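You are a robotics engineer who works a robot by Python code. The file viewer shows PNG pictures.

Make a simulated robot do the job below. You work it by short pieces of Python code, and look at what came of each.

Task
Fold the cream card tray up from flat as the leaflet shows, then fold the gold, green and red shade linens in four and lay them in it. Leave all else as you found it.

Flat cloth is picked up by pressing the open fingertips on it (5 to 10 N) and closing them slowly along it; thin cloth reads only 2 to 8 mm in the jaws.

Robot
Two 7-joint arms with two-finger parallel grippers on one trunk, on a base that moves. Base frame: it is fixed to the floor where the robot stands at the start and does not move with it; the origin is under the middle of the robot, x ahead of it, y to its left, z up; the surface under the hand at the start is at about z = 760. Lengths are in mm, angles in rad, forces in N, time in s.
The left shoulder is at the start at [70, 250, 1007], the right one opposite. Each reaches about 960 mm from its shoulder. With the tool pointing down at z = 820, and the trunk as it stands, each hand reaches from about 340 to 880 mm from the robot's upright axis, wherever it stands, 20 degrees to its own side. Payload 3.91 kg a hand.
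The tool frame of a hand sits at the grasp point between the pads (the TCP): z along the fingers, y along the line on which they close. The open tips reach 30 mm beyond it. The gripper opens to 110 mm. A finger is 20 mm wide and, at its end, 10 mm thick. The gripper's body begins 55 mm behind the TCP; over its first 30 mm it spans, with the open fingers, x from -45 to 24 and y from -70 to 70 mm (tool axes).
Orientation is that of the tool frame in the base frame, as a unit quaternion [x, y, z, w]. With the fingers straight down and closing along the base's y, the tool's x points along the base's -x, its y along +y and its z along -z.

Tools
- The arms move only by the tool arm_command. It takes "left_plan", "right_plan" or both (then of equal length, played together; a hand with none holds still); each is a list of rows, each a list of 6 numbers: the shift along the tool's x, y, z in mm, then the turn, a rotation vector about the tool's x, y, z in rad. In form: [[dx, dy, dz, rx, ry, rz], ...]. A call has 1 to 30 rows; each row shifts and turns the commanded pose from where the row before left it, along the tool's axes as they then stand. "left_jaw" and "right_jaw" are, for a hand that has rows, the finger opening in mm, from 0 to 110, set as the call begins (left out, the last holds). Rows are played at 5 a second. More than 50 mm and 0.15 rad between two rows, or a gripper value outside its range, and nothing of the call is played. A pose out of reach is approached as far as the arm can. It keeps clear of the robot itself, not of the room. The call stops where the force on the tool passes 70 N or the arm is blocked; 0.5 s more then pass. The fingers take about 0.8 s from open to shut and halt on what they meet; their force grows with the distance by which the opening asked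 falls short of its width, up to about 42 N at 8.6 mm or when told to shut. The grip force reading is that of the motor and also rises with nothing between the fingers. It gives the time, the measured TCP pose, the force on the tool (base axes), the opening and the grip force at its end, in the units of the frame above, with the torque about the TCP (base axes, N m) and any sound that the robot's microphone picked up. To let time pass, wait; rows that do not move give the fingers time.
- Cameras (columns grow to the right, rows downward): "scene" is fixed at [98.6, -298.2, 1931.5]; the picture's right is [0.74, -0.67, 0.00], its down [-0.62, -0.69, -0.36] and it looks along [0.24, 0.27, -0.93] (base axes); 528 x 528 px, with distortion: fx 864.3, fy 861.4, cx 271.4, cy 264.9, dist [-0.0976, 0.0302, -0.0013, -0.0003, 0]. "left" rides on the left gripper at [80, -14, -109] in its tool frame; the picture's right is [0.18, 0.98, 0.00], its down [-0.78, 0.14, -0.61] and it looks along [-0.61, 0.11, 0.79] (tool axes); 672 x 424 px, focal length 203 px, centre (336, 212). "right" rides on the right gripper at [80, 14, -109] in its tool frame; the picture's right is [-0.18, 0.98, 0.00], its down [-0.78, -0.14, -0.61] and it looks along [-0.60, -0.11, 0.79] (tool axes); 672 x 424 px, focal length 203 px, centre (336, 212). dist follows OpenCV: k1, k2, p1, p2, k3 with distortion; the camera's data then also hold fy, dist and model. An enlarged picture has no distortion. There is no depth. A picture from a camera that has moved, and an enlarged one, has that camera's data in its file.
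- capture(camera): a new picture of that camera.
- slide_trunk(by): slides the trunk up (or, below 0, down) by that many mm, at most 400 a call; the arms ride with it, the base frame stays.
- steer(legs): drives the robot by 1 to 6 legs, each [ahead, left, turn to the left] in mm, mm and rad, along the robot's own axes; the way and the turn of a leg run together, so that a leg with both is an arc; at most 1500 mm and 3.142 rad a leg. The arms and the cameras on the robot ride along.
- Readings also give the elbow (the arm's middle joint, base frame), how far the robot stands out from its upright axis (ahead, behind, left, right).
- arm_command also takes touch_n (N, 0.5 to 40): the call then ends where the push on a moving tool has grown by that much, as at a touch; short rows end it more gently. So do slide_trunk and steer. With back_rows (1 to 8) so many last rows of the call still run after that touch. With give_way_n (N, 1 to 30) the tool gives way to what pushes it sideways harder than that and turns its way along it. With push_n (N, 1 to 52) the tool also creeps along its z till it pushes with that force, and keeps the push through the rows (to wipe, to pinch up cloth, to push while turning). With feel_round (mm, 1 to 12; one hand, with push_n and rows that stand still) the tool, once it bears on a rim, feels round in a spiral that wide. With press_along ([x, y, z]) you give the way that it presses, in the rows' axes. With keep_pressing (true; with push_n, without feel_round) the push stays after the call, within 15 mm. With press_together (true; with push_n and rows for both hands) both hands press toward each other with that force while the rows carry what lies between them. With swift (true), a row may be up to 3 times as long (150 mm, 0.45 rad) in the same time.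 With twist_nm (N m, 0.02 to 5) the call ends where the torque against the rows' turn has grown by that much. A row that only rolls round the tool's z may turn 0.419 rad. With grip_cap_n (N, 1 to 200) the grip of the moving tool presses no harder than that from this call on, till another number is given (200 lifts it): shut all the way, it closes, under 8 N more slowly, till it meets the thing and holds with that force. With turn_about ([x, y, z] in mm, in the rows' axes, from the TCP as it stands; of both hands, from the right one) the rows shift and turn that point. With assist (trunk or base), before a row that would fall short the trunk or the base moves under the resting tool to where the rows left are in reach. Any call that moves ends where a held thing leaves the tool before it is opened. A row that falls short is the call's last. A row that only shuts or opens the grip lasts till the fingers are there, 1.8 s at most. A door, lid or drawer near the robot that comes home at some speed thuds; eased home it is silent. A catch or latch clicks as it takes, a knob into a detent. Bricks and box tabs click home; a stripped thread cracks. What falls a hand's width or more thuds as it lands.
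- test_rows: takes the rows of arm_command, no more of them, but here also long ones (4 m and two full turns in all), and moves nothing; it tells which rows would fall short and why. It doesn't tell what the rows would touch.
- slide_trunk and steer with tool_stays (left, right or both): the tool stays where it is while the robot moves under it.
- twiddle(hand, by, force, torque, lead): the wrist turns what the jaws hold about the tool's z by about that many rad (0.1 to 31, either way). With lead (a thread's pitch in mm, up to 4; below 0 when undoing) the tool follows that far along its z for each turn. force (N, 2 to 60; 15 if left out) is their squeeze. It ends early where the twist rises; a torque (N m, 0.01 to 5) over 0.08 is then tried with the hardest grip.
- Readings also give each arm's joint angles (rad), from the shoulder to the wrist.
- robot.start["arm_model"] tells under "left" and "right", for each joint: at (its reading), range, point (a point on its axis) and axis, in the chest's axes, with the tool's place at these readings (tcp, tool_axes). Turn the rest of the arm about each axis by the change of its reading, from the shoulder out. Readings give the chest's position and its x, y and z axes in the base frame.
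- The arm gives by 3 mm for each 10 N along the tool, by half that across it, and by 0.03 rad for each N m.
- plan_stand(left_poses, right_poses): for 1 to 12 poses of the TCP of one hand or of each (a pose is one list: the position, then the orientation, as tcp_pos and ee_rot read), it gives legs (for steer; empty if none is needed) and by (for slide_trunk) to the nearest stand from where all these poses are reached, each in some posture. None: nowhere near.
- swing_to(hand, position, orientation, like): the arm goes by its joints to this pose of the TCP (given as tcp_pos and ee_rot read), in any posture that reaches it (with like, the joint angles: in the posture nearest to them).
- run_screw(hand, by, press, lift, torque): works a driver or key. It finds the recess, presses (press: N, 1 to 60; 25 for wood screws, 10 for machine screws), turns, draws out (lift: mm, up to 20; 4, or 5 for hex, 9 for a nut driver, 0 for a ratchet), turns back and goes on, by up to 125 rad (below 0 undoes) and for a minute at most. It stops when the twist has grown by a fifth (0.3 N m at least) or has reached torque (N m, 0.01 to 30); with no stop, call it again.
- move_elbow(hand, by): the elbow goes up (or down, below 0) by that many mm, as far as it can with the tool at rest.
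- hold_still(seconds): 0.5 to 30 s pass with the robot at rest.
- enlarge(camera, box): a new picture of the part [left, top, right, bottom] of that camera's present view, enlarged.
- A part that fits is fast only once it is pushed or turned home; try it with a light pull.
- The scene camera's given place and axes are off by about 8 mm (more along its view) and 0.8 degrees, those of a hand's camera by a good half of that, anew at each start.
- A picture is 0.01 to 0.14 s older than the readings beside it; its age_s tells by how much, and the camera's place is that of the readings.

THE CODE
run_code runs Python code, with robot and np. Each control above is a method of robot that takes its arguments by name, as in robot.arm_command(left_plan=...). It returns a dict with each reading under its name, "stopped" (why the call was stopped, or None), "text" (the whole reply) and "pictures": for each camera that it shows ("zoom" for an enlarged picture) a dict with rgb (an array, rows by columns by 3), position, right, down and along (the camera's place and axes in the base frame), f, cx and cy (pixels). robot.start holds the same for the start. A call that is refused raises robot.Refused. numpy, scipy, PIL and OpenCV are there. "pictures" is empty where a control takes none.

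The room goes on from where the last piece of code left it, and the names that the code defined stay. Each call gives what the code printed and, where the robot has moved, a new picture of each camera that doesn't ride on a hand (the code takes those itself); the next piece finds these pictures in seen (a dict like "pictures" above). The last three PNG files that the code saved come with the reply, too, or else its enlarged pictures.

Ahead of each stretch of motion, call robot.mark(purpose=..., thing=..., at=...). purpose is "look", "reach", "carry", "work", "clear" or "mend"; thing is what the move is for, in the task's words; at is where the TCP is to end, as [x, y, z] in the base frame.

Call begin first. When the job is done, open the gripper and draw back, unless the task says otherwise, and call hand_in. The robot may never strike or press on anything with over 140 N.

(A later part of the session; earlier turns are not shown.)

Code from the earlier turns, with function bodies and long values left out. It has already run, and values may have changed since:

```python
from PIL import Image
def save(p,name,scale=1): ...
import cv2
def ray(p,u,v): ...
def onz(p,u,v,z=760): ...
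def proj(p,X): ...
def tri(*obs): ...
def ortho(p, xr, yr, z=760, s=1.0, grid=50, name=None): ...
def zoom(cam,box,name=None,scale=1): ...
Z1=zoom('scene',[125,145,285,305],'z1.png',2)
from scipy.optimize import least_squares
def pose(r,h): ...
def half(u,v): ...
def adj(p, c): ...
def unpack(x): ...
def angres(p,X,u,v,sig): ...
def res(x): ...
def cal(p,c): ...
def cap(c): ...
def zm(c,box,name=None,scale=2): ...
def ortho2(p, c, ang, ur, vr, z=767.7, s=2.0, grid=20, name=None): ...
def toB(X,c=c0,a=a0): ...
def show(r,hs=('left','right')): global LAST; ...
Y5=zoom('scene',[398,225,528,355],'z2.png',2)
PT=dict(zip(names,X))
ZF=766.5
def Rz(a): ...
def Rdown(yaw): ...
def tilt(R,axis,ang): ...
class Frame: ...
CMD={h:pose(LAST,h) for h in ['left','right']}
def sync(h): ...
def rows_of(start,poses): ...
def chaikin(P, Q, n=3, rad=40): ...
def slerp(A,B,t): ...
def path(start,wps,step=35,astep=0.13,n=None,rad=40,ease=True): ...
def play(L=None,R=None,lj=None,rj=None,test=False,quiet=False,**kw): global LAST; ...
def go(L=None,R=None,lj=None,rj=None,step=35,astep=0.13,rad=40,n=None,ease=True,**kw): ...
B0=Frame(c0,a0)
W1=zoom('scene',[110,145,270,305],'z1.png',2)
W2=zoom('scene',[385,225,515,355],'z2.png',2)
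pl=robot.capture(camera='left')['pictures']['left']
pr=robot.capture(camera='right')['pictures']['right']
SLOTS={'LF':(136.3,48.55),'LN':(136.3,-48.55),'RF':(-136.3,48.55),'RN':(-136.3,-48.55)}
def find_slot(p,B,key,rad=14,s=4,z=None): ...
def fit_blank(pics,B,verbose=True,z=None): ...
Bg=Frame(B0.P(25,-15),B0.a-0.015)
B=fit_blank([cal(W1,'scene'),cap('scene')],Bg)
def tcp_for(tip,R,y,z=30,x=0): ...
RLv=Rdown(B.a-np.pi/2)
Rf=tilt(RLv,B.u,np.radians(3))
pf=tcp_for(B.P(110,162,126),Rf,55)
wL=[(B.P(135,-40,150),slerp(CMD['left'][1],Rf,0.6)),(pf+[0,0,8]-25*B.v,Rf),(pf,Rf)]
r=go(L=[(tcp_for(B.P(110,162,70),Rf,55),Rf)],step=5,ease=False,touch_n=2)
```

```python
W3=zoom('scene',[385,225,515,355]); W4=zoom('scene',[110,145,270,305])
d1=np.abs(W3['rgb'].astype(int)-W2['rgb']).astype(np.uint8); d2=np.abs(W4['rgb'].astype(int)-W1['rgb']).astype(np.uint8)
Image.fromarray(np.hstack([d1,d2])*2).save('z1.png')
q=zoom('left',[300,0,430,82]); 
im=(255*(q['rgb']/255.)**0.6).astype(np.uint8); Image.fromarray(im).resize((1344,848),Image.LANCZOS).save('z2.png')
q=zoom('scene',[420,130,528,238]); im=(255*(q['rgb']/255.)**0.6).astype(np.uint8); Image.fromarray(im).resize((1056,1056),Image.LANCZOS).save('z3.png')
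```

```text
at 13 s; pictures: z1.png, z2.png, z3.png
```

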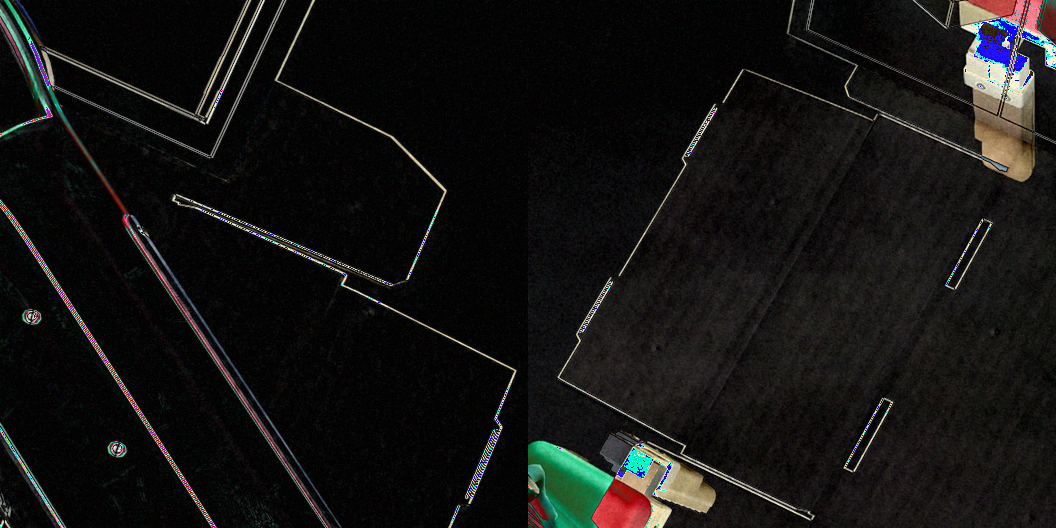

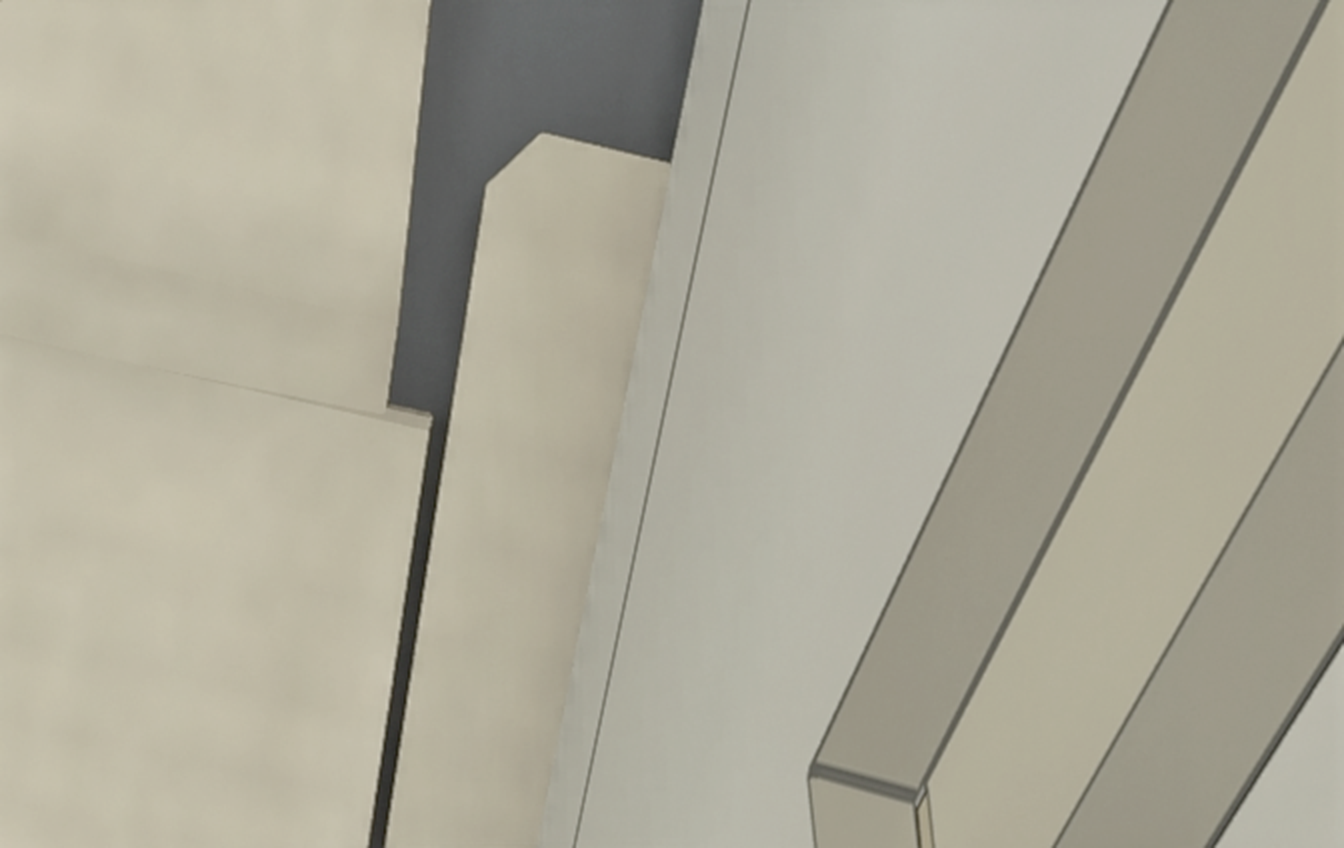

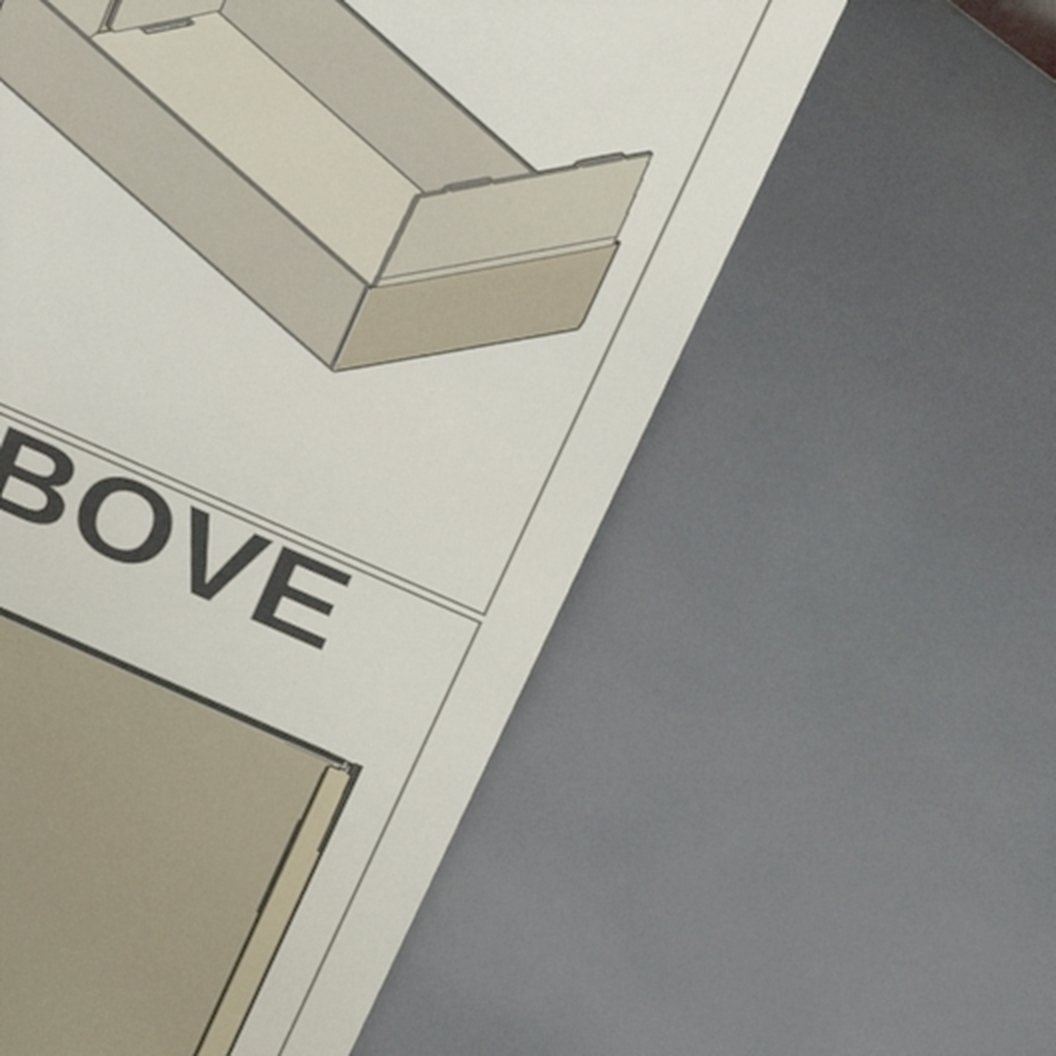

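```python
def hand_pts(p,R,w,h='left'):
    pts=[]
    for s in(-1,1):
        for x in(-10,10):
            pts+=[(x,s*w/2,30),(x,s*(w/2+9),29),(x,s*(w/2+17),5),(x,s*(w/2+22),-45)]
        for x in(-45,25): pts+=[(x,s*72,-55),(x,s*72,-130)]
        for x in(-15,25): pts+=[(x,s*(w/2+28),-50)]
    cy=-14 if h=='left' else 14
    for x in(60,108):
        for y in(-22,22):
            for z in(-98,-150): pts.append((x,cy+y,z))
    return p+np.array(pts)@R.T
LF=Frame(B.c,B.a)   # frame in which the leaflet's face is v=108.5+w/1.732
def leaf_gap(p,R,w):
    Q=np.array([LF.inv(x) for x in hand_pts(p,R,w)])
    return ((108.5+Q[:,2]/1.732-Q[:,1])*0.866).min()
B=fit_blank([cap('scene')],B); Bl=fit_blank([cap('left')],B)
LF=Frame(B.c,B.a)
print('now',leaf_gap(*CMD['left'],110))
Rl=Rdown(B0.a)
tip_w=72; vt=108.5+tip_w/1.732-10
pe=B.P(68,vt-7,tip_w+30)
wL=[(B.P(95,102,142),slerp(CMD['left'][1],Rl,0.35)),(pe,Rl)]
seq=path(CMD['left'],wL)
print([round(leaf_gap(p,R,110),1) for p,R in seq])
play(L=seq,test=True)
```

```text
blank [402.85 -14.15] 22.1 n 2 res 0.23
blank [401.04 -14.46] 22.13 n 2 res 0.13
now 0.015430185890580502
[np.float64(0.3), np.float64(1.6), np.float64(3.4), np.float64(4.5), np.float64(4.9), np.float64(4.8), np.float64(4.7), np.float64(4.6), np.float64(4.4), np.float64(4.5), np.float64(5.0), np.float64(5.8), np.float64(6.7), np.float64(5.3)]
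every row is in reach
at 13 s; pictures: scene
```

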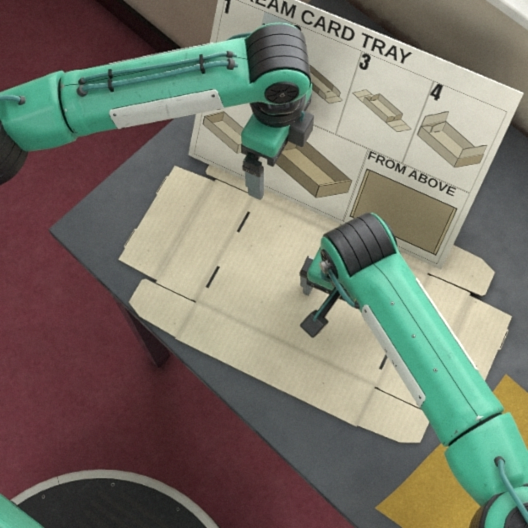

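```python
wL=[(B.P(97,95,146),slerp(CMD['left'][1],Rl,0.3)),(B.P(74,vt-9,tip_w+30),Rl)]
pend=B.P(60,vt+17,tip_w+30)
robot.mark(purpose='mend',thing='leaflet',at=list(pend))
r=go(L=wL,quiet=True)
r=go(L=[(pend,Rl)],step=5,ease=False,touch_n=6)
print(r['right_ft_force'])
W5=zoom('scene',[385,215,515,345],'z1.png',2); W6=zoom('scene',[110,135,270,295],'z2.png',2)
```

```text
t 17.9 stopped stopped in row 4 (left hand): the force on the tool changed by as much as was asked; the commanded pose now lies on the row's line, as far along as the tool got
  left pos [507.7, 101.5, 869.1] F [-2.0, -0.7, 1.3] T [-0.08, -0.01, -0.11] w 110.0 gf 0.0 q [1.613, 0.14, -1.491, 0.916, 1.564, -1.66, 0.935]
  {'right_still pressing with': 10, "left joints allow a turn about the tool's z of": [3.84, -2.094], 'stopped in row 4 (left hand)': "the force on the tool changed by as much as was asked; the commanded pose now lies on the row's line, as far along as the tool got"}
  err left [-18.11   0.97   0.6 ] 0.0131
[1.7, -0.2, 9.9]
at 18 s; pictures: scene, z1.png, z2.png
```

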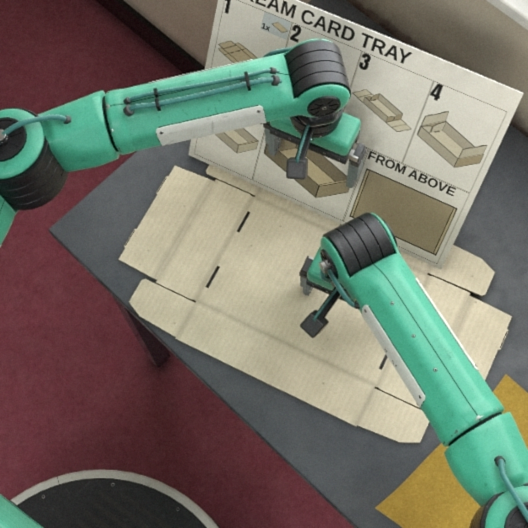

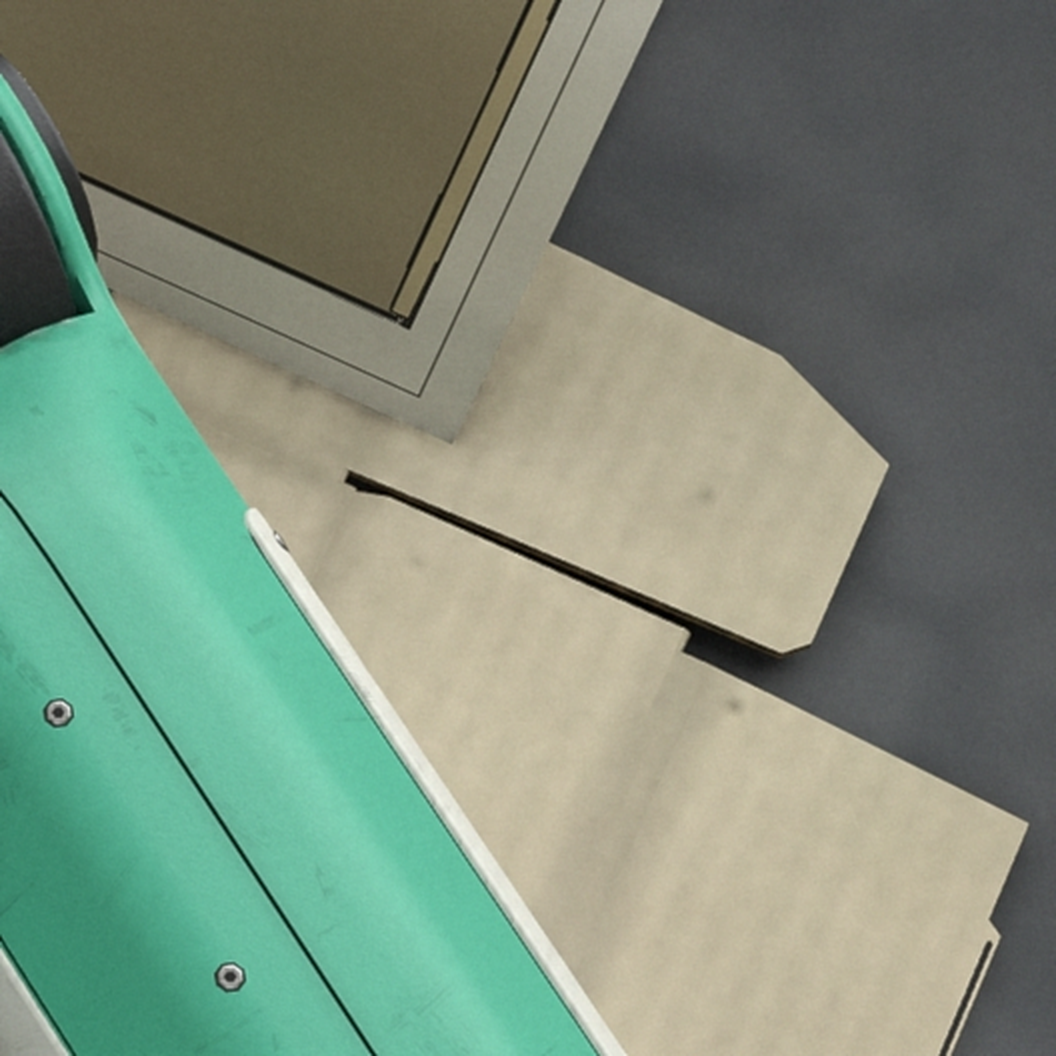

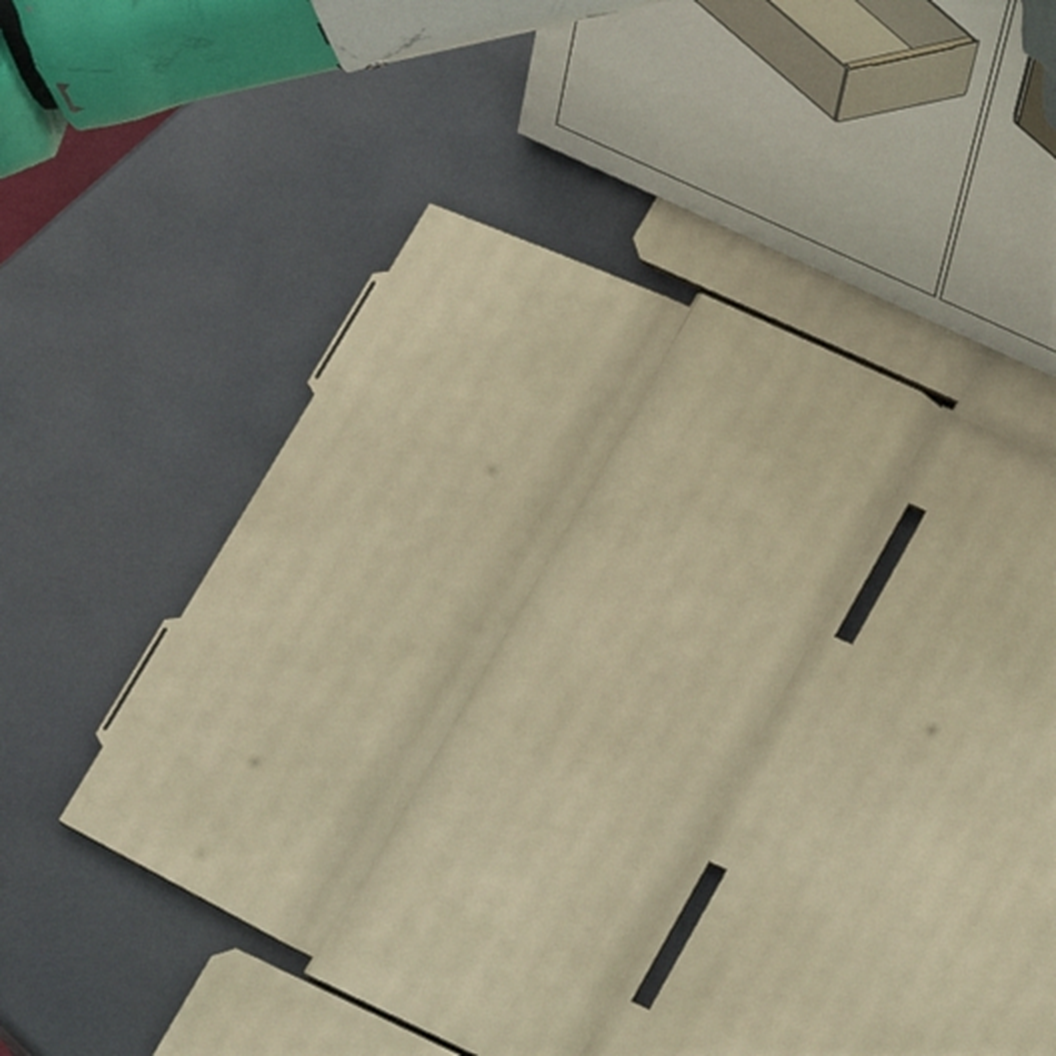

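```python
def leaf_gap(p,R,w):
    Q=np.array([LF.inv(x) for x in hand_pts(p,R,w)])
    g=(108.5+Q[:,2]/1.732-Q[:,1])*0.866
    return float(np.maximum(g,Q[:,0]-265).min().round(1))
Rlook=tilt(Rdown(B.a-np.pi/2),B.v,-np.radians(40)); print(Rlook[:,2]@B.u)
if Rlook[:,2]@B.u>0: Rlook=tilt(Rdown(B.a-np.pi/2),B.v,np.radians(40))
R0=CMD['left'][1]
wL=[(B.P(110,105,115),slerp(R0,Rlook,0.1)),(B.P(300,65,110),slerp(R0,Rlook,0.75)),(B.P(335,165,75),Rlook)]
seq=path(CMD['left'],wL)
print([leaf_gap(p,R,110) for p,R in seq]); print(min(hand_pts(p,R,110)[:,2].min() for p,R in seq))
t=play(L=seq,test=True)
```

```text
-0.6427876096865394
[9.2, 20.7, 22.3, 20.3, 17.9, 16.2, 15.5, 15.7, 16.9, 22.6, 28.4, 35.1, 38.4, 40.8, 43.1]
812.0907906095653
every row is in reach
at 18 s; pictures: scene
```

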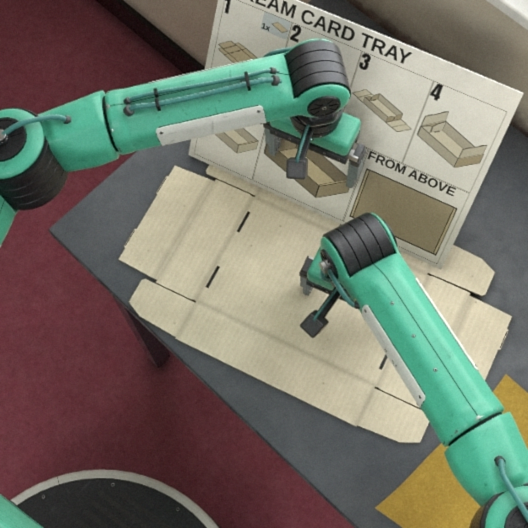

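```python
robot.mark(purpose='look',thing='leaflet',at=list(seq[-1][0]))
r=play(L=seq)
V1=cap('left'); save(V1,'z1.png',2)
c=proj(V1,B.P(200,160,10)); print(c)
V2=zm('left',[c[0]-90,c[1]-50,c[0]+90,c[1]+64])
im=(255*(V2['rgb']/255.)**0.7).astype(np.uint8); Image.fromarray(im).resize((1344,848),Image.LANCZOS).save('z2.png')
```

```text
t 21.5 stopped None
  left pos [428.6, 359.6, 841.5] F [0.0, -0.4, 0.0] T [0.04, -0.03, 0.05] w 110.0 gf 0.0 q [1.326, 0.798, -1.173, 1.164, 1.95, -1.386, -1.133]
  {'right_still pressing with': 10, "left joints allow a turn about the tool's z of": [1.92, -4.189]}
  err left [-1.1   1.28  0.  ] 0.0049
[324.55 187.38]
at 22 s; pictures: scene, z1.png, z2.png
```

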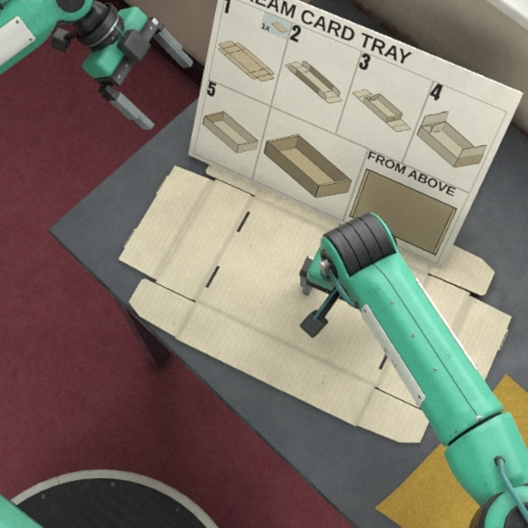

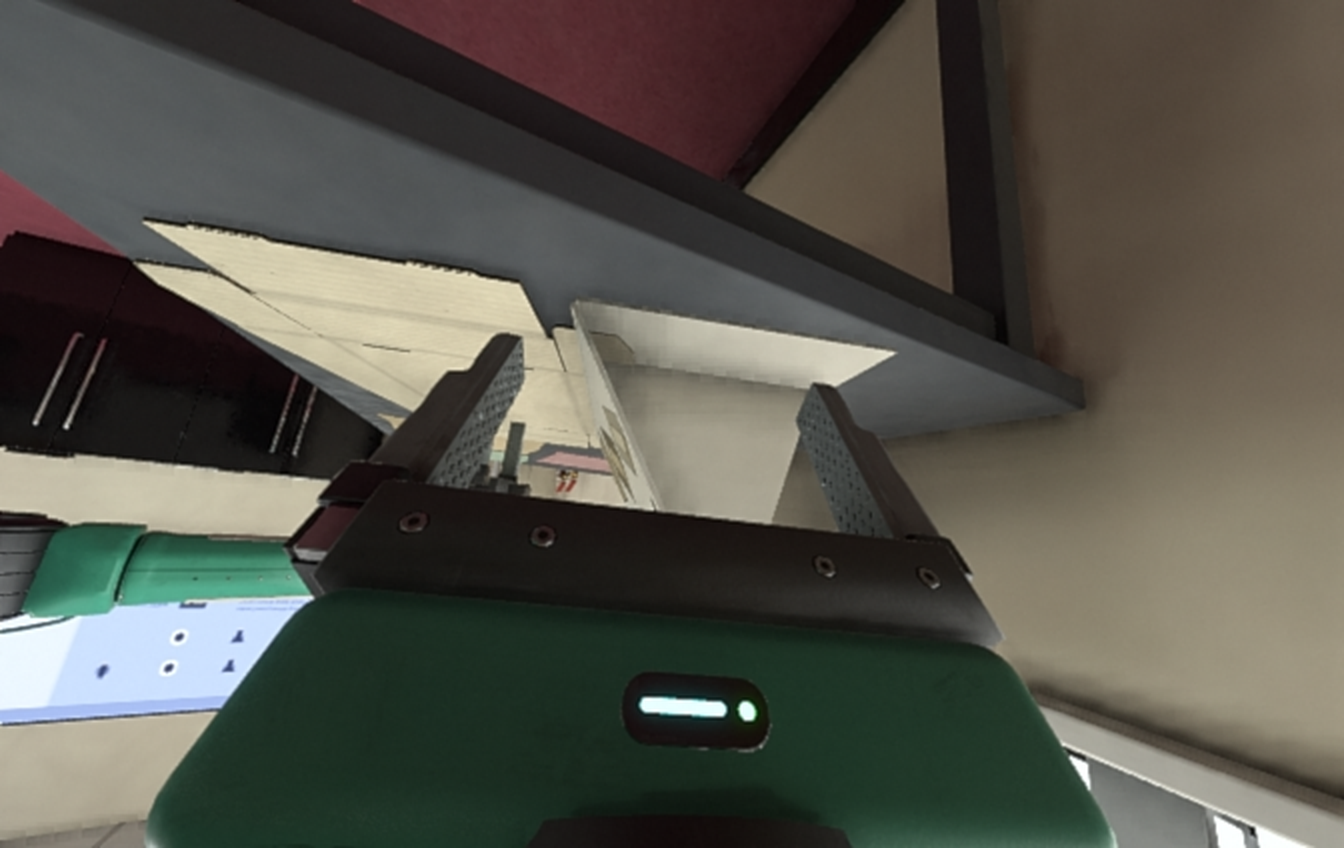

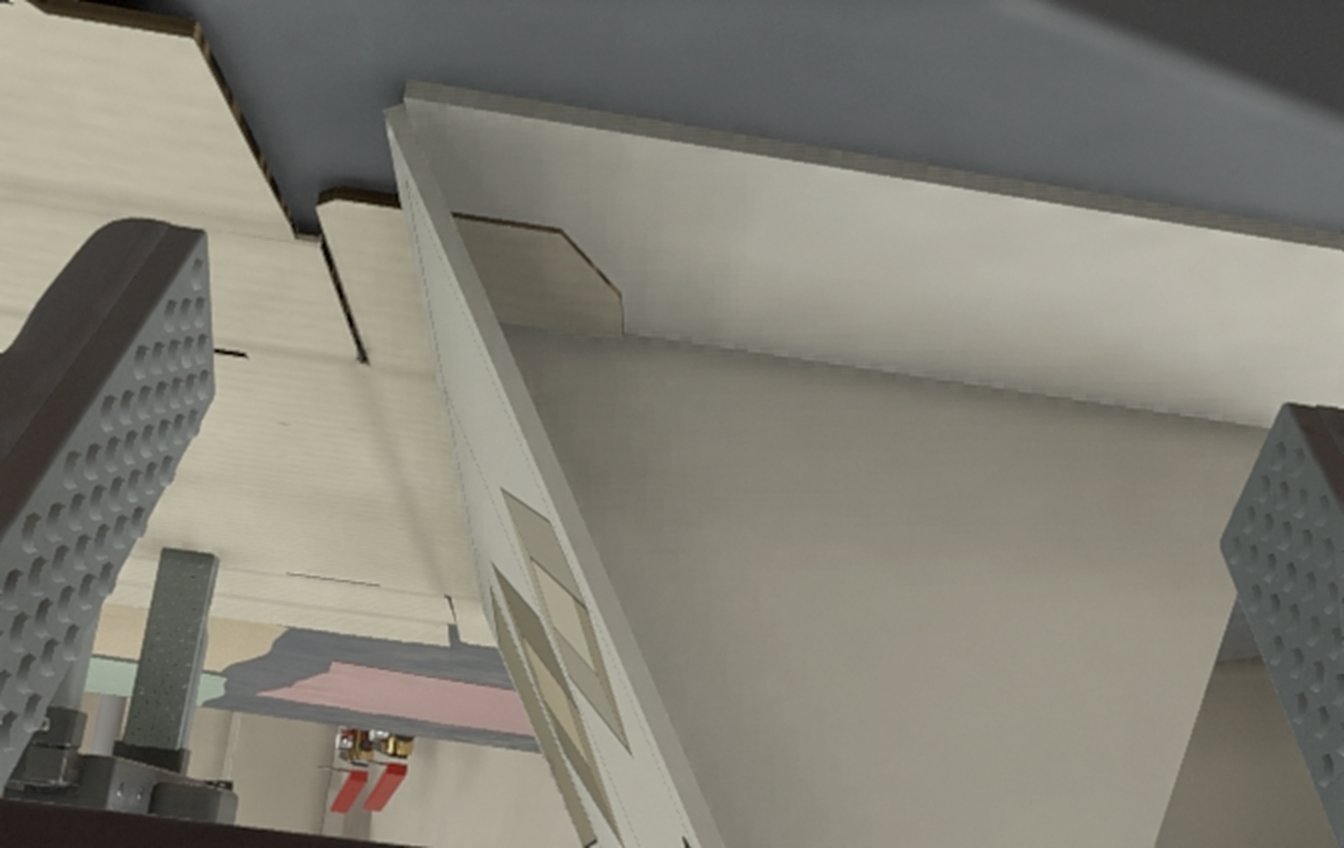

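```python
V3=zm('left',[268,140,328,178])
im=(255*(V3['rgb']/255.)**0.7).astype(np.uint8); Image.fromarray(im).resize((1344,848),Image.LANCZOS).save('z1.png')
Bl=fit_blank([V1],B)
def onplane(p,u,v,n,X0):
    o,d=ray(p,u,v); return o+d*((X0-o)@n)/(d@n)
for nm,(u,v) in {'footbot':(407,81),'foottop':(404,98),'panel front':(385,111),'footbot2':(1340,232),'foottop2':(1340,248)}.items():
    print(nm,B.inv(onplane(V2,*half(u,v),B.u,B.P(263,0))))
for nm,(u,v) in {'ear top':(335,198),'earbot':(335,186),'ear top2':(559,232),'earbot2':(561,226)}.items():
    print(nm,B.inv(onplane(V2,*half(u,v),B.u,B.P(226.8,0))))
for nm,(u,v) in {'inner top':(194,38),'innerbot':(197,21)}.items():
    print(nm,B.inv(onplane(V2,*half(u,v),B.u,B.P(273.4,0))))
print('gusset',B.inv(onz(V2,*half(630,335),z=ZF)),B.inv(onz(V2,*half(1260,427),z=ZF)),'foot corner',B.inv(onz(V1,*half(897,352),z=ZF)))
print('table corner',onz(V1,*half(1083,381),z=ZF-2.5))
```

```text
too few slots [] []
footbot [263.   112.97  -7.14]
foottop [263.   112.97  -4.37]
panel front [263.   110.62  -1.82]
footbot2 [263.   258.52  -7.72]
foottop2 [263.   258.59  -5.  ]
ear top [226.8   98.09  -2.98]
earbot [226.8   97.73  -5.13]
ear top2 [226.8  135.96  -3.17]
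earbot2 [226.8  136.15  -4.32]
inner top [273.4   85.52  -2.74]
innerbot [273.4   85.43  -5.36]
gusset [190.69 150.32   0.  ] [192.22 279.18   0.  ] foot corner [273.06 294.84   0.  ]
table corner [689.13 393.86 764.  ]
at 22 s; pictures: z1.png
```

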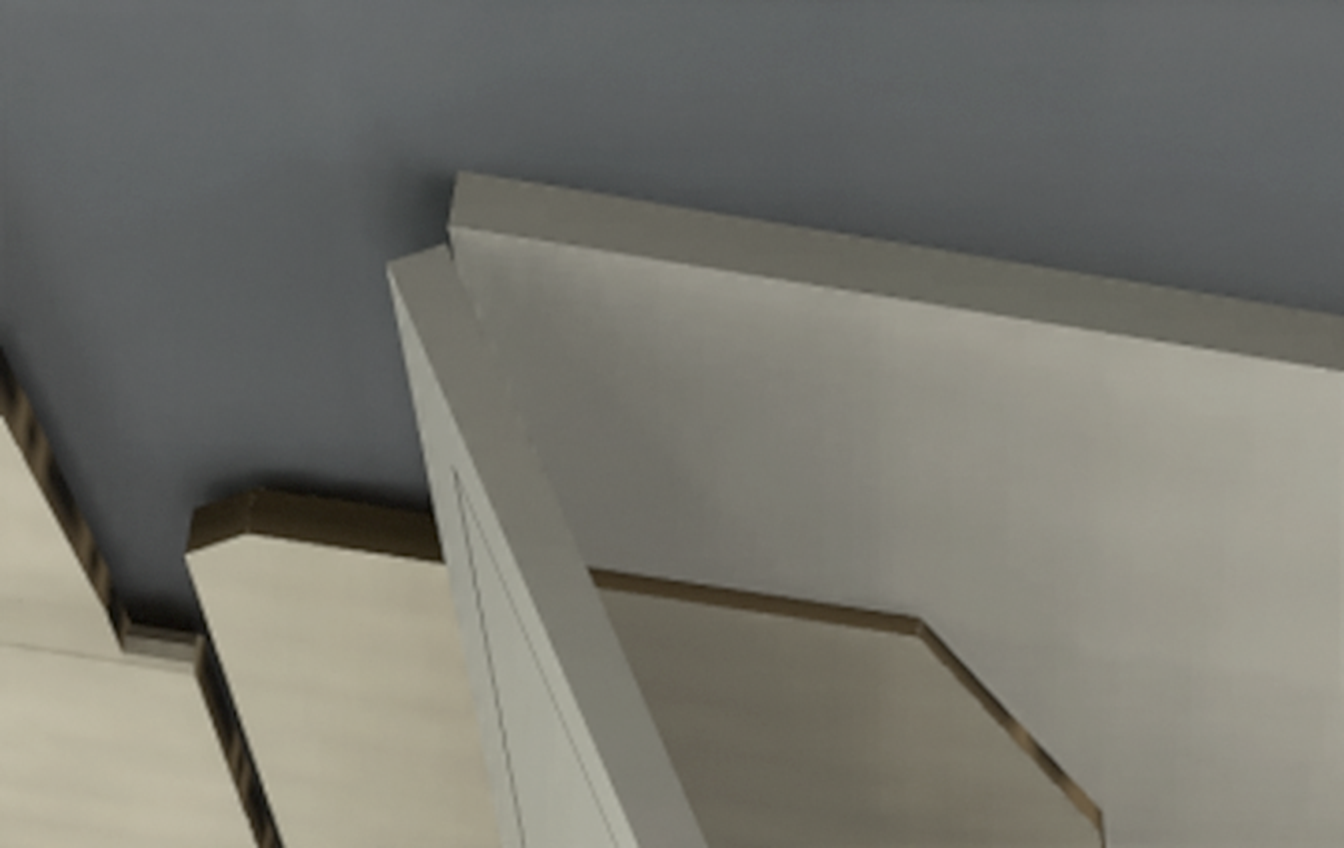

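```python
Rl=Rdown(B.a+0.004); R0=CMD['left'][1]
wL=[(B.P(310,70,105),slerp(R0,Rl,0.25)),(B.P(130,80,85),slerp(R0,Rl,0.95)),(B.P(87,95,38),Rl)]
seq=path(CMD['left'],wL)
print([leaf_gap(p,R,110) for p,R in seq])
RP=hand_pts(*CMD['right'],110,'right')
print([round(float(np.min(np.linalg.norm(hand_pts(p,R,110)[:,None]-RP[None],axis=2)))) for p,R in seq])
t=play(L=seq,test=True)
if 'every row' in t['text']:
    robot.mark(purpose='mend',thing='leaflet',at=list(B.P(87,122,38)))
    r=play(L=seq)
    sync('right')
    r=play(R=[CMD['right']]*5,push_n=40,keep_pressing=True)
    save(cap('left'),'z1.png',2)
```

```text
[42.8, 42.5, 41.4, 35.9, 26.9, 19.5, 14.3, 16.2, 19.1, 23.0, 27.6, 31.3, 29.3, 14.7, 6.8]
[281, 261, 243, 223, 202, 179, 157, 137, 117, 96, 75, 59, 44, 27, 29]
every row is in reach
t 25.0 stopped None
  left pos [457.9, 102.8, 803.5] F [-0.4, 0.0, 0.1] T [0.0, -0.05, 0.01] w 110.0 gf 0.2 q [1.52, 0.271, -1.513, 1.213, 1.499, -1.597, 1.089]
  {'right_still pressing with': 10, "left joints allow a turn about the tool's z of": [4.014, -1.92]}
  err left [-0.24  0.6  -1.  ] 0.009
t 26.1 stopped None
  right pos [421.3, -64.1, 796.5] F [-1.2, -4.8, 39.9] T [-0.23, 0.13, -0.02] w 109.9 gf 0.0 q [1.581, 0.485, -1.637, 1.578, -1.573, 1.506, -2.206]
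  {'left_mean force': [0.04, 0.03, 0.01], 'right_mean force': [-0.08, -3.05, 29.84], 'right_still pressing with': 40, "right joints allow a turn about the tool's z of": [5.236, -0.698]}
  err right [ 0.2  0.1 -0.7] 0.002
at 26 s; pictures: scene, z1.png
```

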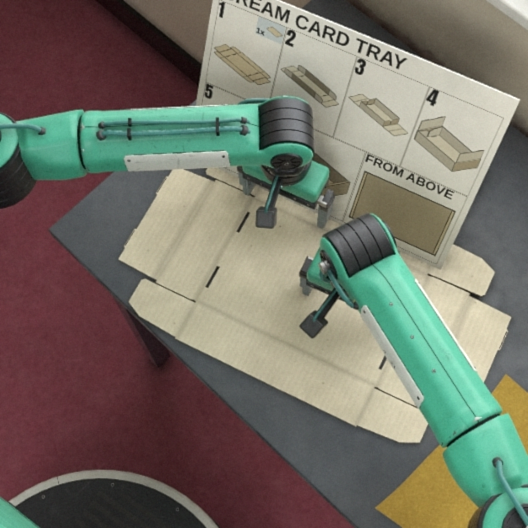

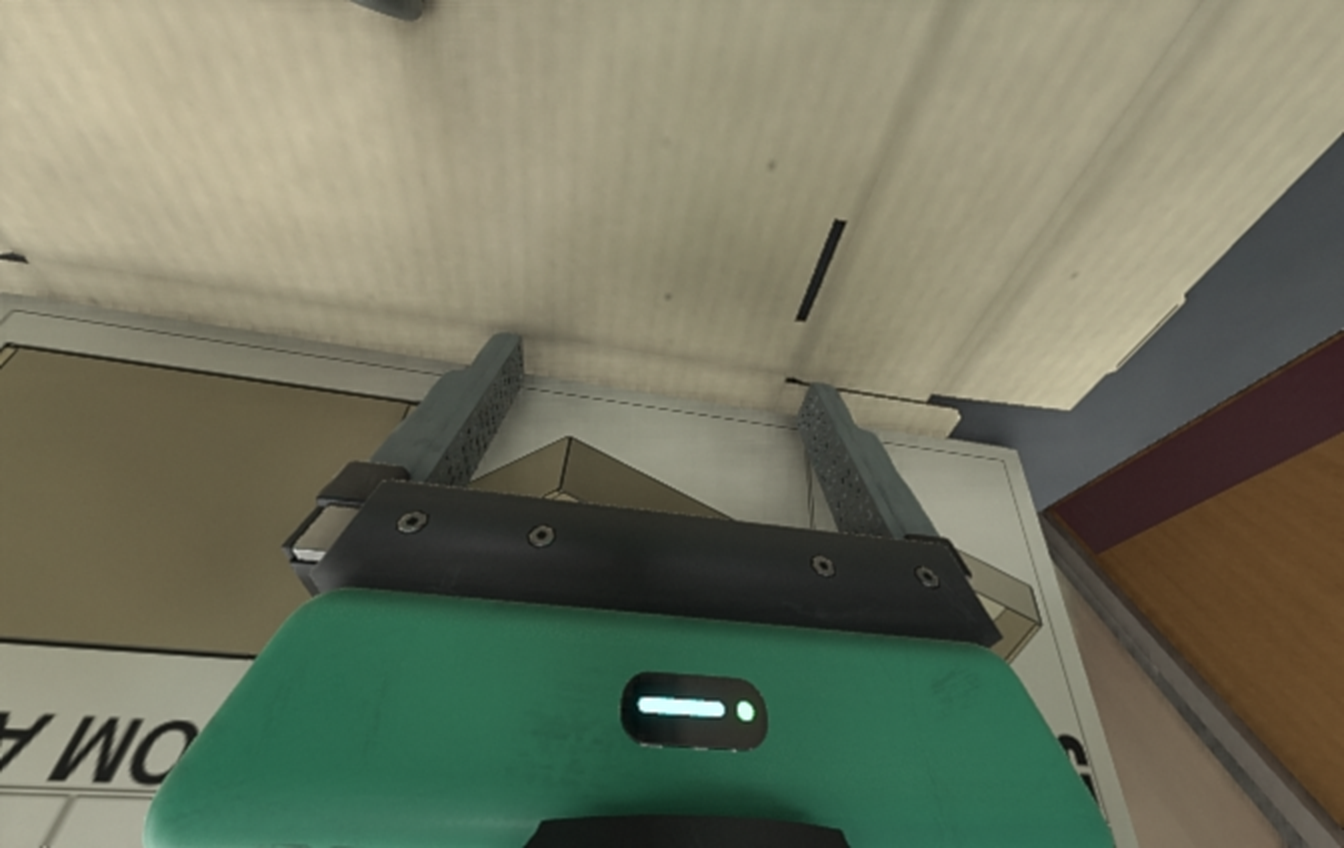

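```python
def leaf_state():
    a=zm('scene',[385,215,515,345]); b=zm('scene',[110,135,270,295]); return a,b
r=go(L=[(B.P(86,128,37),Rl)],step=3,ease=False,touch_n=35)
print(B.inv(CMD['left'][0]),r['right_ft_force'],r['right_wrist_torque'],r['right_tcp_pos'])
save(cap('left'),'z1.png',2); zoom('scene',[385,215,515,345],'z2.png',2)
```

```text
t 28.9 stopped None
  left pos [481.5, 109.1, 811.3] F [-24.6, -8.8, 15.3] T [-0.73, 0.36, -1.01] w 110.0 gf 0.1 q [1.539, 0.216, -1.518, 1.054, 1.545, -1.592, 0.949]
  {'right_still pressing with': 40, "left joints allow a turn about the tool's z of": [3.84, -1.92]}
  err left [-7.59 -4.59  7.8 ] 0.041
[ 86. 128.  37.] [14.4, 3.7, 39.2] [-0.19, -0.22, -0.61] [424.9, -61.6, 797.1]
at 29 s; pictures: scene, z1.png, z2.png
```

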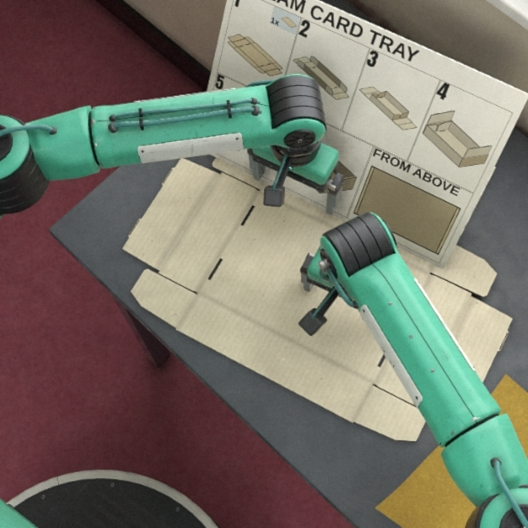

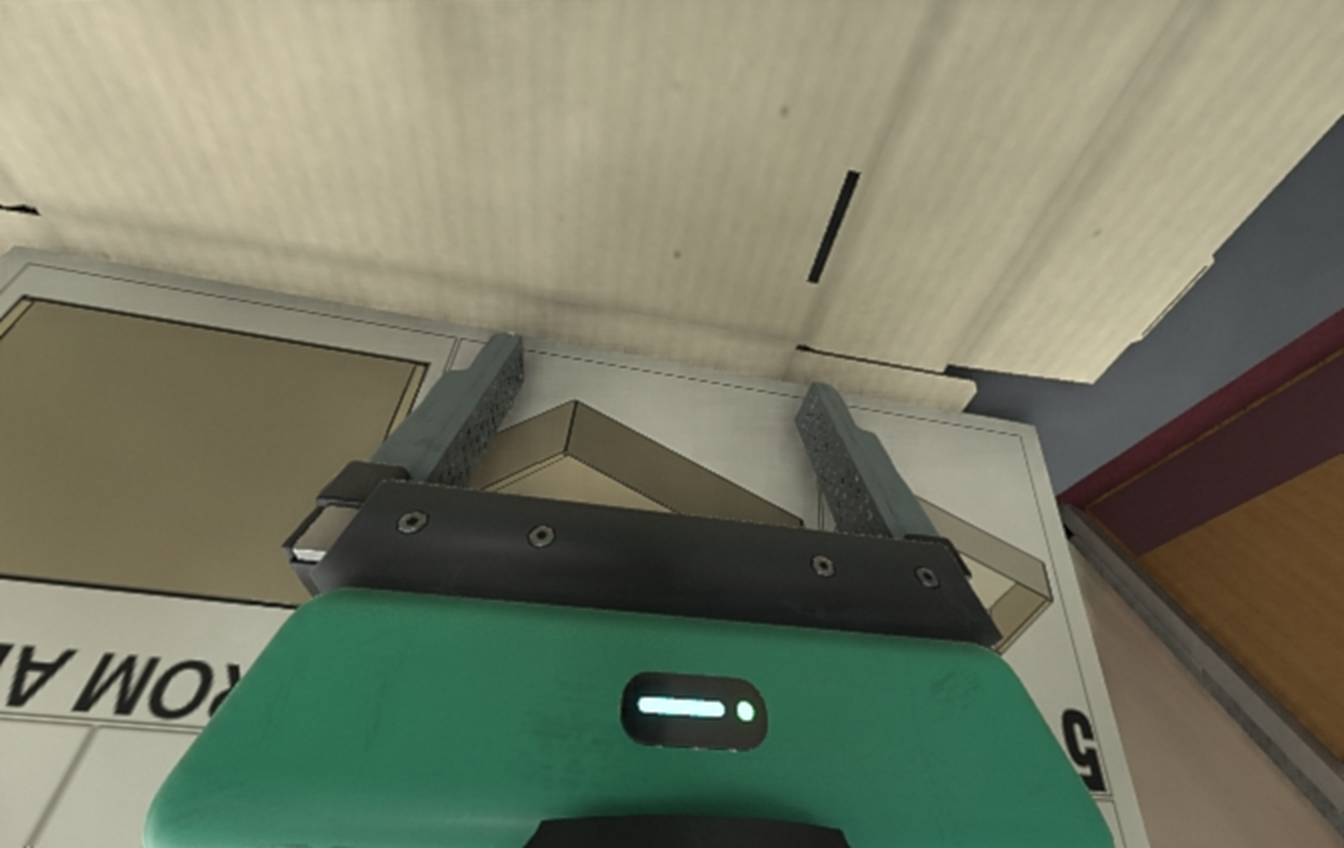

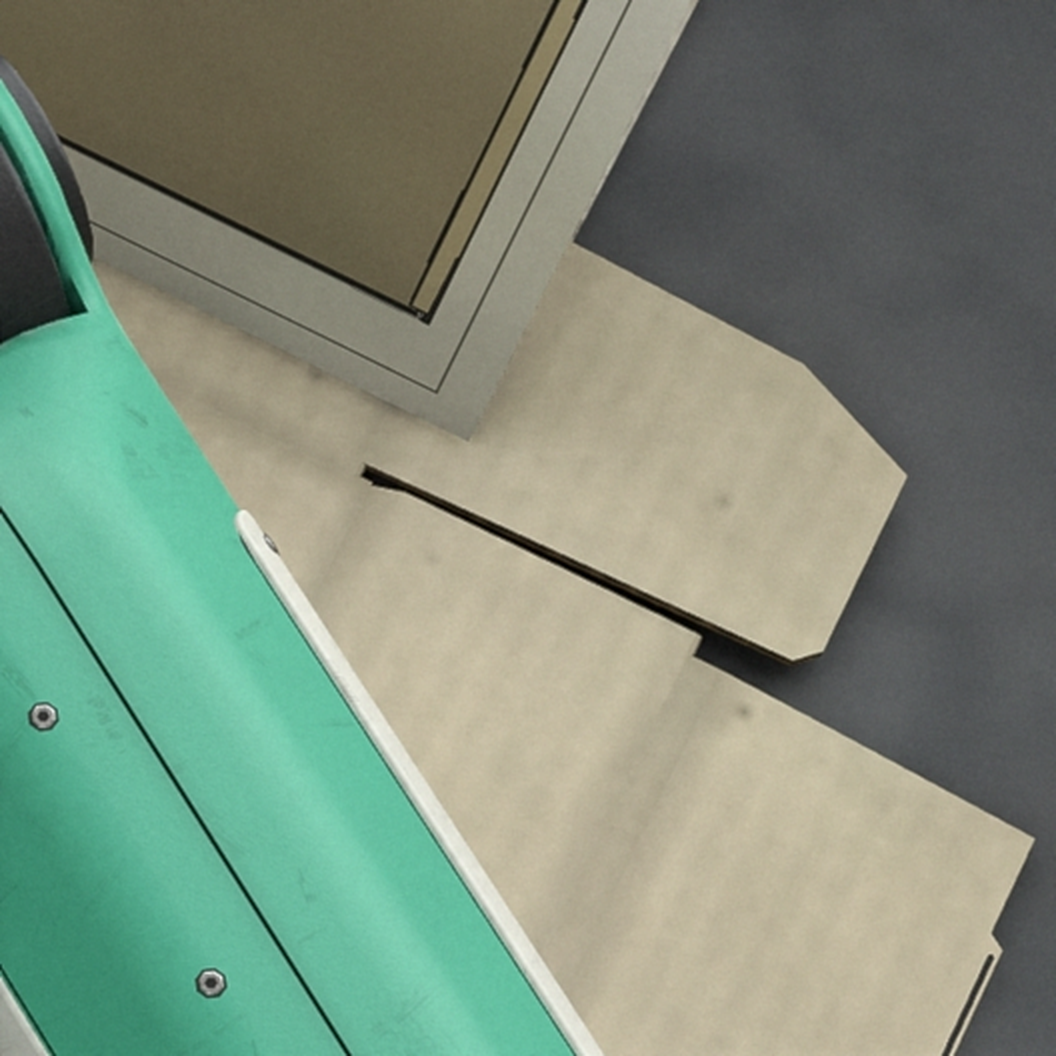

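```python
def corner(p,u,v,win=5):
    g=cv2.cvtColor(np.ascontiguousarray(p['rgb']),cv2.COLOR_RGB2GRAY)
    c=np.array([[[u,v]]],np.float32); cv2.cornerSubPix(g,c,(win,win),(-1,-1),(3,40,0.01)); return c[0,0]
def rel():
    global B
    a=zm('scene',[385,215,515,345]); b=zm('scene',[110,135,270,295])
    Bn=fit_blank([b,cap('scene')],B)
    if Bn: B=Bn
    ia=ortho2(a,B.c,B.a,(-200,-110),(70,140),s=6,grid=10); ib=ortho2(b,B.c,B.a,(190,280),(70,140),s=6,grid=10)
    return np.hstack([ib,ia])
B=Frame(B.P(0,6),B.a-0.03)
i1=rel()
r=robot.hold_still(seconds=5); show(r)
i2=rel()
i0=np.hstack([ortho2(cal(Z1,'scene'),B0.c,B0.a,(190,280),(70,140),s=6,grid=10),ortho2(cal(Y5,'scene'),B0.c,B0.a,(-200,-110),(70,140),s=6,grid=10)])
Image.fromarray(np.vstack([i0,i1,i2])).save('z1.png')
```

```text
blank [409.72 -10.75] 20.09 n 4 res 0.51
t 33.9 stopped None
  left pos [482.0, 109.2, 810.9] F [-23.5, -8.3, 14.3] T [-0.77, 0.31, -1.08] w 110.0 gf 0.0 q [1.539, 0.218, -1.518, 1.056, 1.545, -1.59, 0.949]
  right pos [424.9, -61.6, 797.0] F [15.6, 5.3, 38.7] T [-0.13, -0.25, -0.53] w 110.0 gf 0.0 q [1.585, 0.482, -1.635, 1.569, -1.583, 1.499, -2.19]
  {'left_mean force': [-24.14, -8.5, 14.77], 'right_mean force': [15.21, 5.03, 38.87], 'right_still pressing with': 40}
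blank [410.2  -10.74] 19.94 n 4 res 0.46
at 34 s; pictures: scene, z1.png
```

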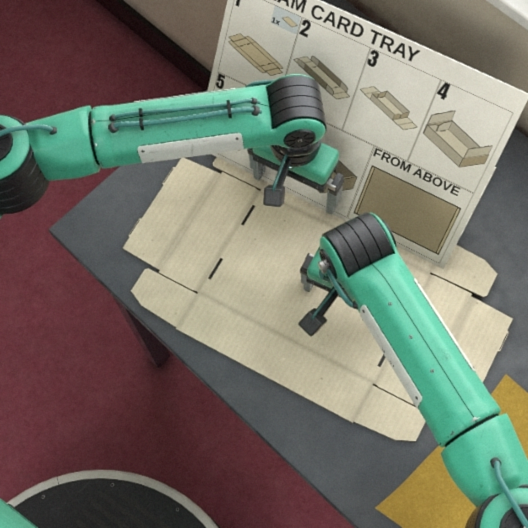

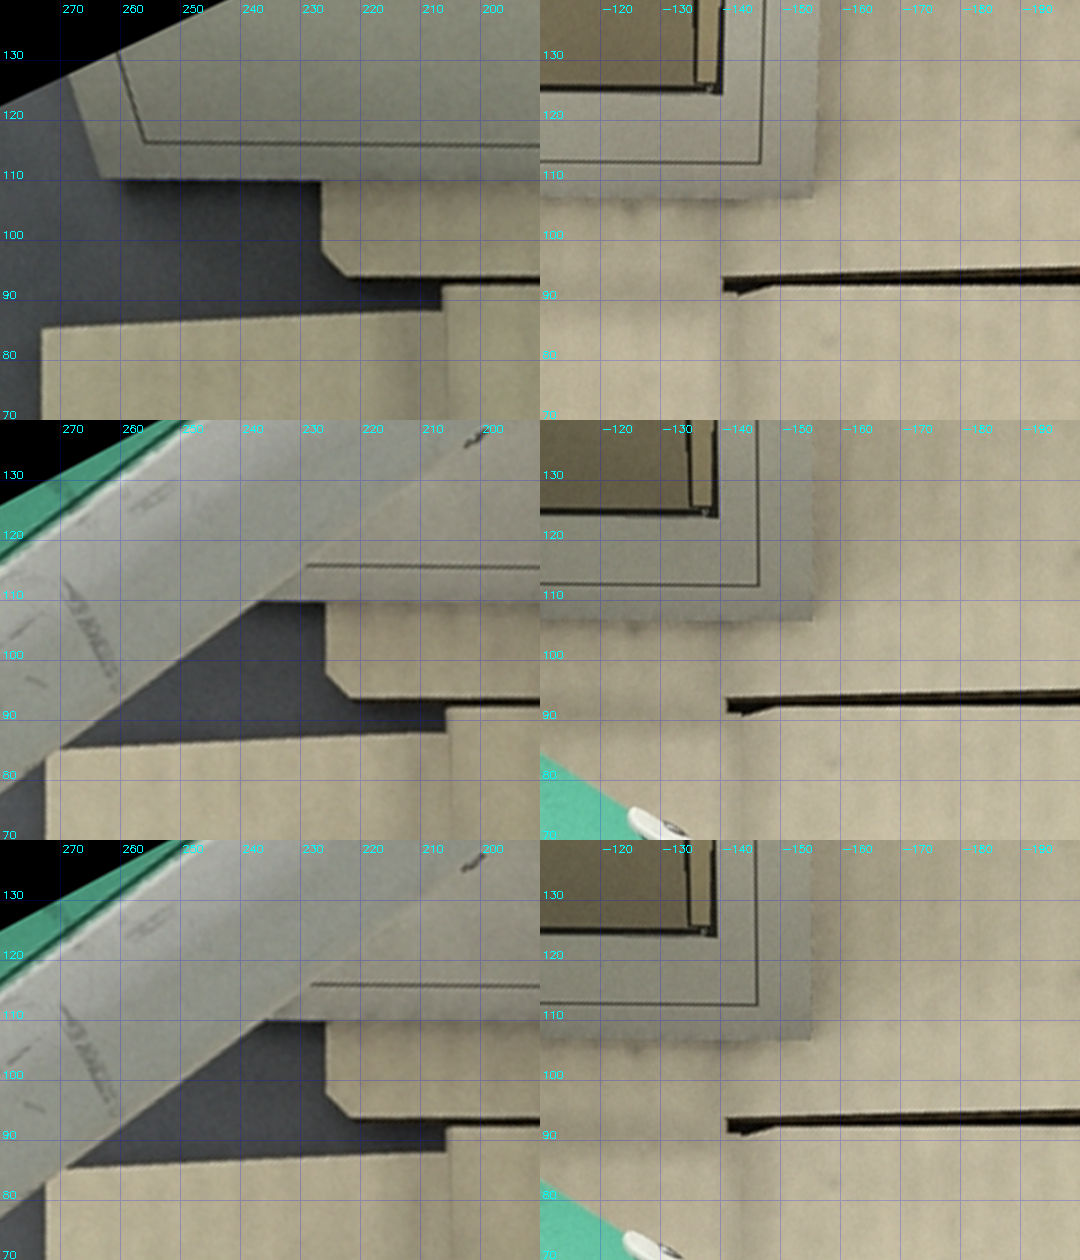

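```python
import time
def zoom_at(cam,X,w=112,name=None,scale=2,p=None):
    p=p or cap(cam); c=proj(p,X); H,W=p['rgb'].shape[:2]; hh=w*H/W
    x0=int(np.clip(c[0]-w/2,0,W-w)); y0=int(np.clip(c[1]-hh/2,0,H-hh))
    return zm(cam,[x0,y0,x0+w,y0+int(hh)],name,scale)
def gapprof(u0,u1,cam='left'):
    p=zoom_at(cam,B.P((u0+u1)/2,104))
    im=ortho2(p,B.c,B.a,(u0,u1),(84,130),s=10,grid=0).astype(float).mean(2)
    return im
def lines(im):
    pr=im.mean(1); v=130-np.arange(len(pr))/10
    out=[]
    for lo,hi in((89,99),(112,124)):
        m=(v>lo)&(v<hi); q=pr[m]; vv=v[m]; i=q.argmin(); s=slice(max(i-20,0),i+21)
        wgt=np.clip(np.median(q)*0.93-q[s],0,None); out.append((wgt*vv[s]).sum()/wgt.sum())
    return np.array(out+[out[1]-out[0]])
np.set_printoptions(precision=3)
g=[gapprof(172,192) for _ in range(3)]; print([lines(x) for x in g])
t0=time.time(); r=robot.hold_still(seconds=15); print('wall s',time.time()-t0); show(r)
g2=[gapprof(172,192) for _ in range(3)]; print([lines(x) for x in g2])
Image.fromarray(np.hstack([g[0],g2[0]]).astype(np.uint8)).save('z1.png')
```

```text
[array([ 90.628, 113.807,  23.179]), array([ 90.628, 113.807,  23.179]), array([ 90.628, 113.807,  23.179])]
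wall s 8.788975715637207
t 48.9 stopped None
  left pos [482.7, 109.7, 809.8] F [-20.0, -6.8, 12.3] T [-0.84, 0.24, -1.22] w 110.0 gf 0.0 q [1.538, 0.22, -1.518, 1.058, 1.541, -1.585, 0.944]
  right pos [425.2, -61.8, 797.0] F [16.0, 4.7, 39.2] T [-0.14, -0.24, -0.53] w 110.0 gf 0.0 q [1.585, 0.483, -1.635, 1.571, -1.583, 1.501, -2.19]
  {'left_mean force': [-21.64, -7.46, 13.29], 'right_mean force': [15.77, 4.94, 38.99], 'right_still pressing with': 40}
[array([ 92.338, 115.929,  23.591]), array([ 92.339, 115.93 ,  23.591]), array([ 92.339, 115.929,  23.59 ])]
at 49 s; pictures: scene, z1.png
```

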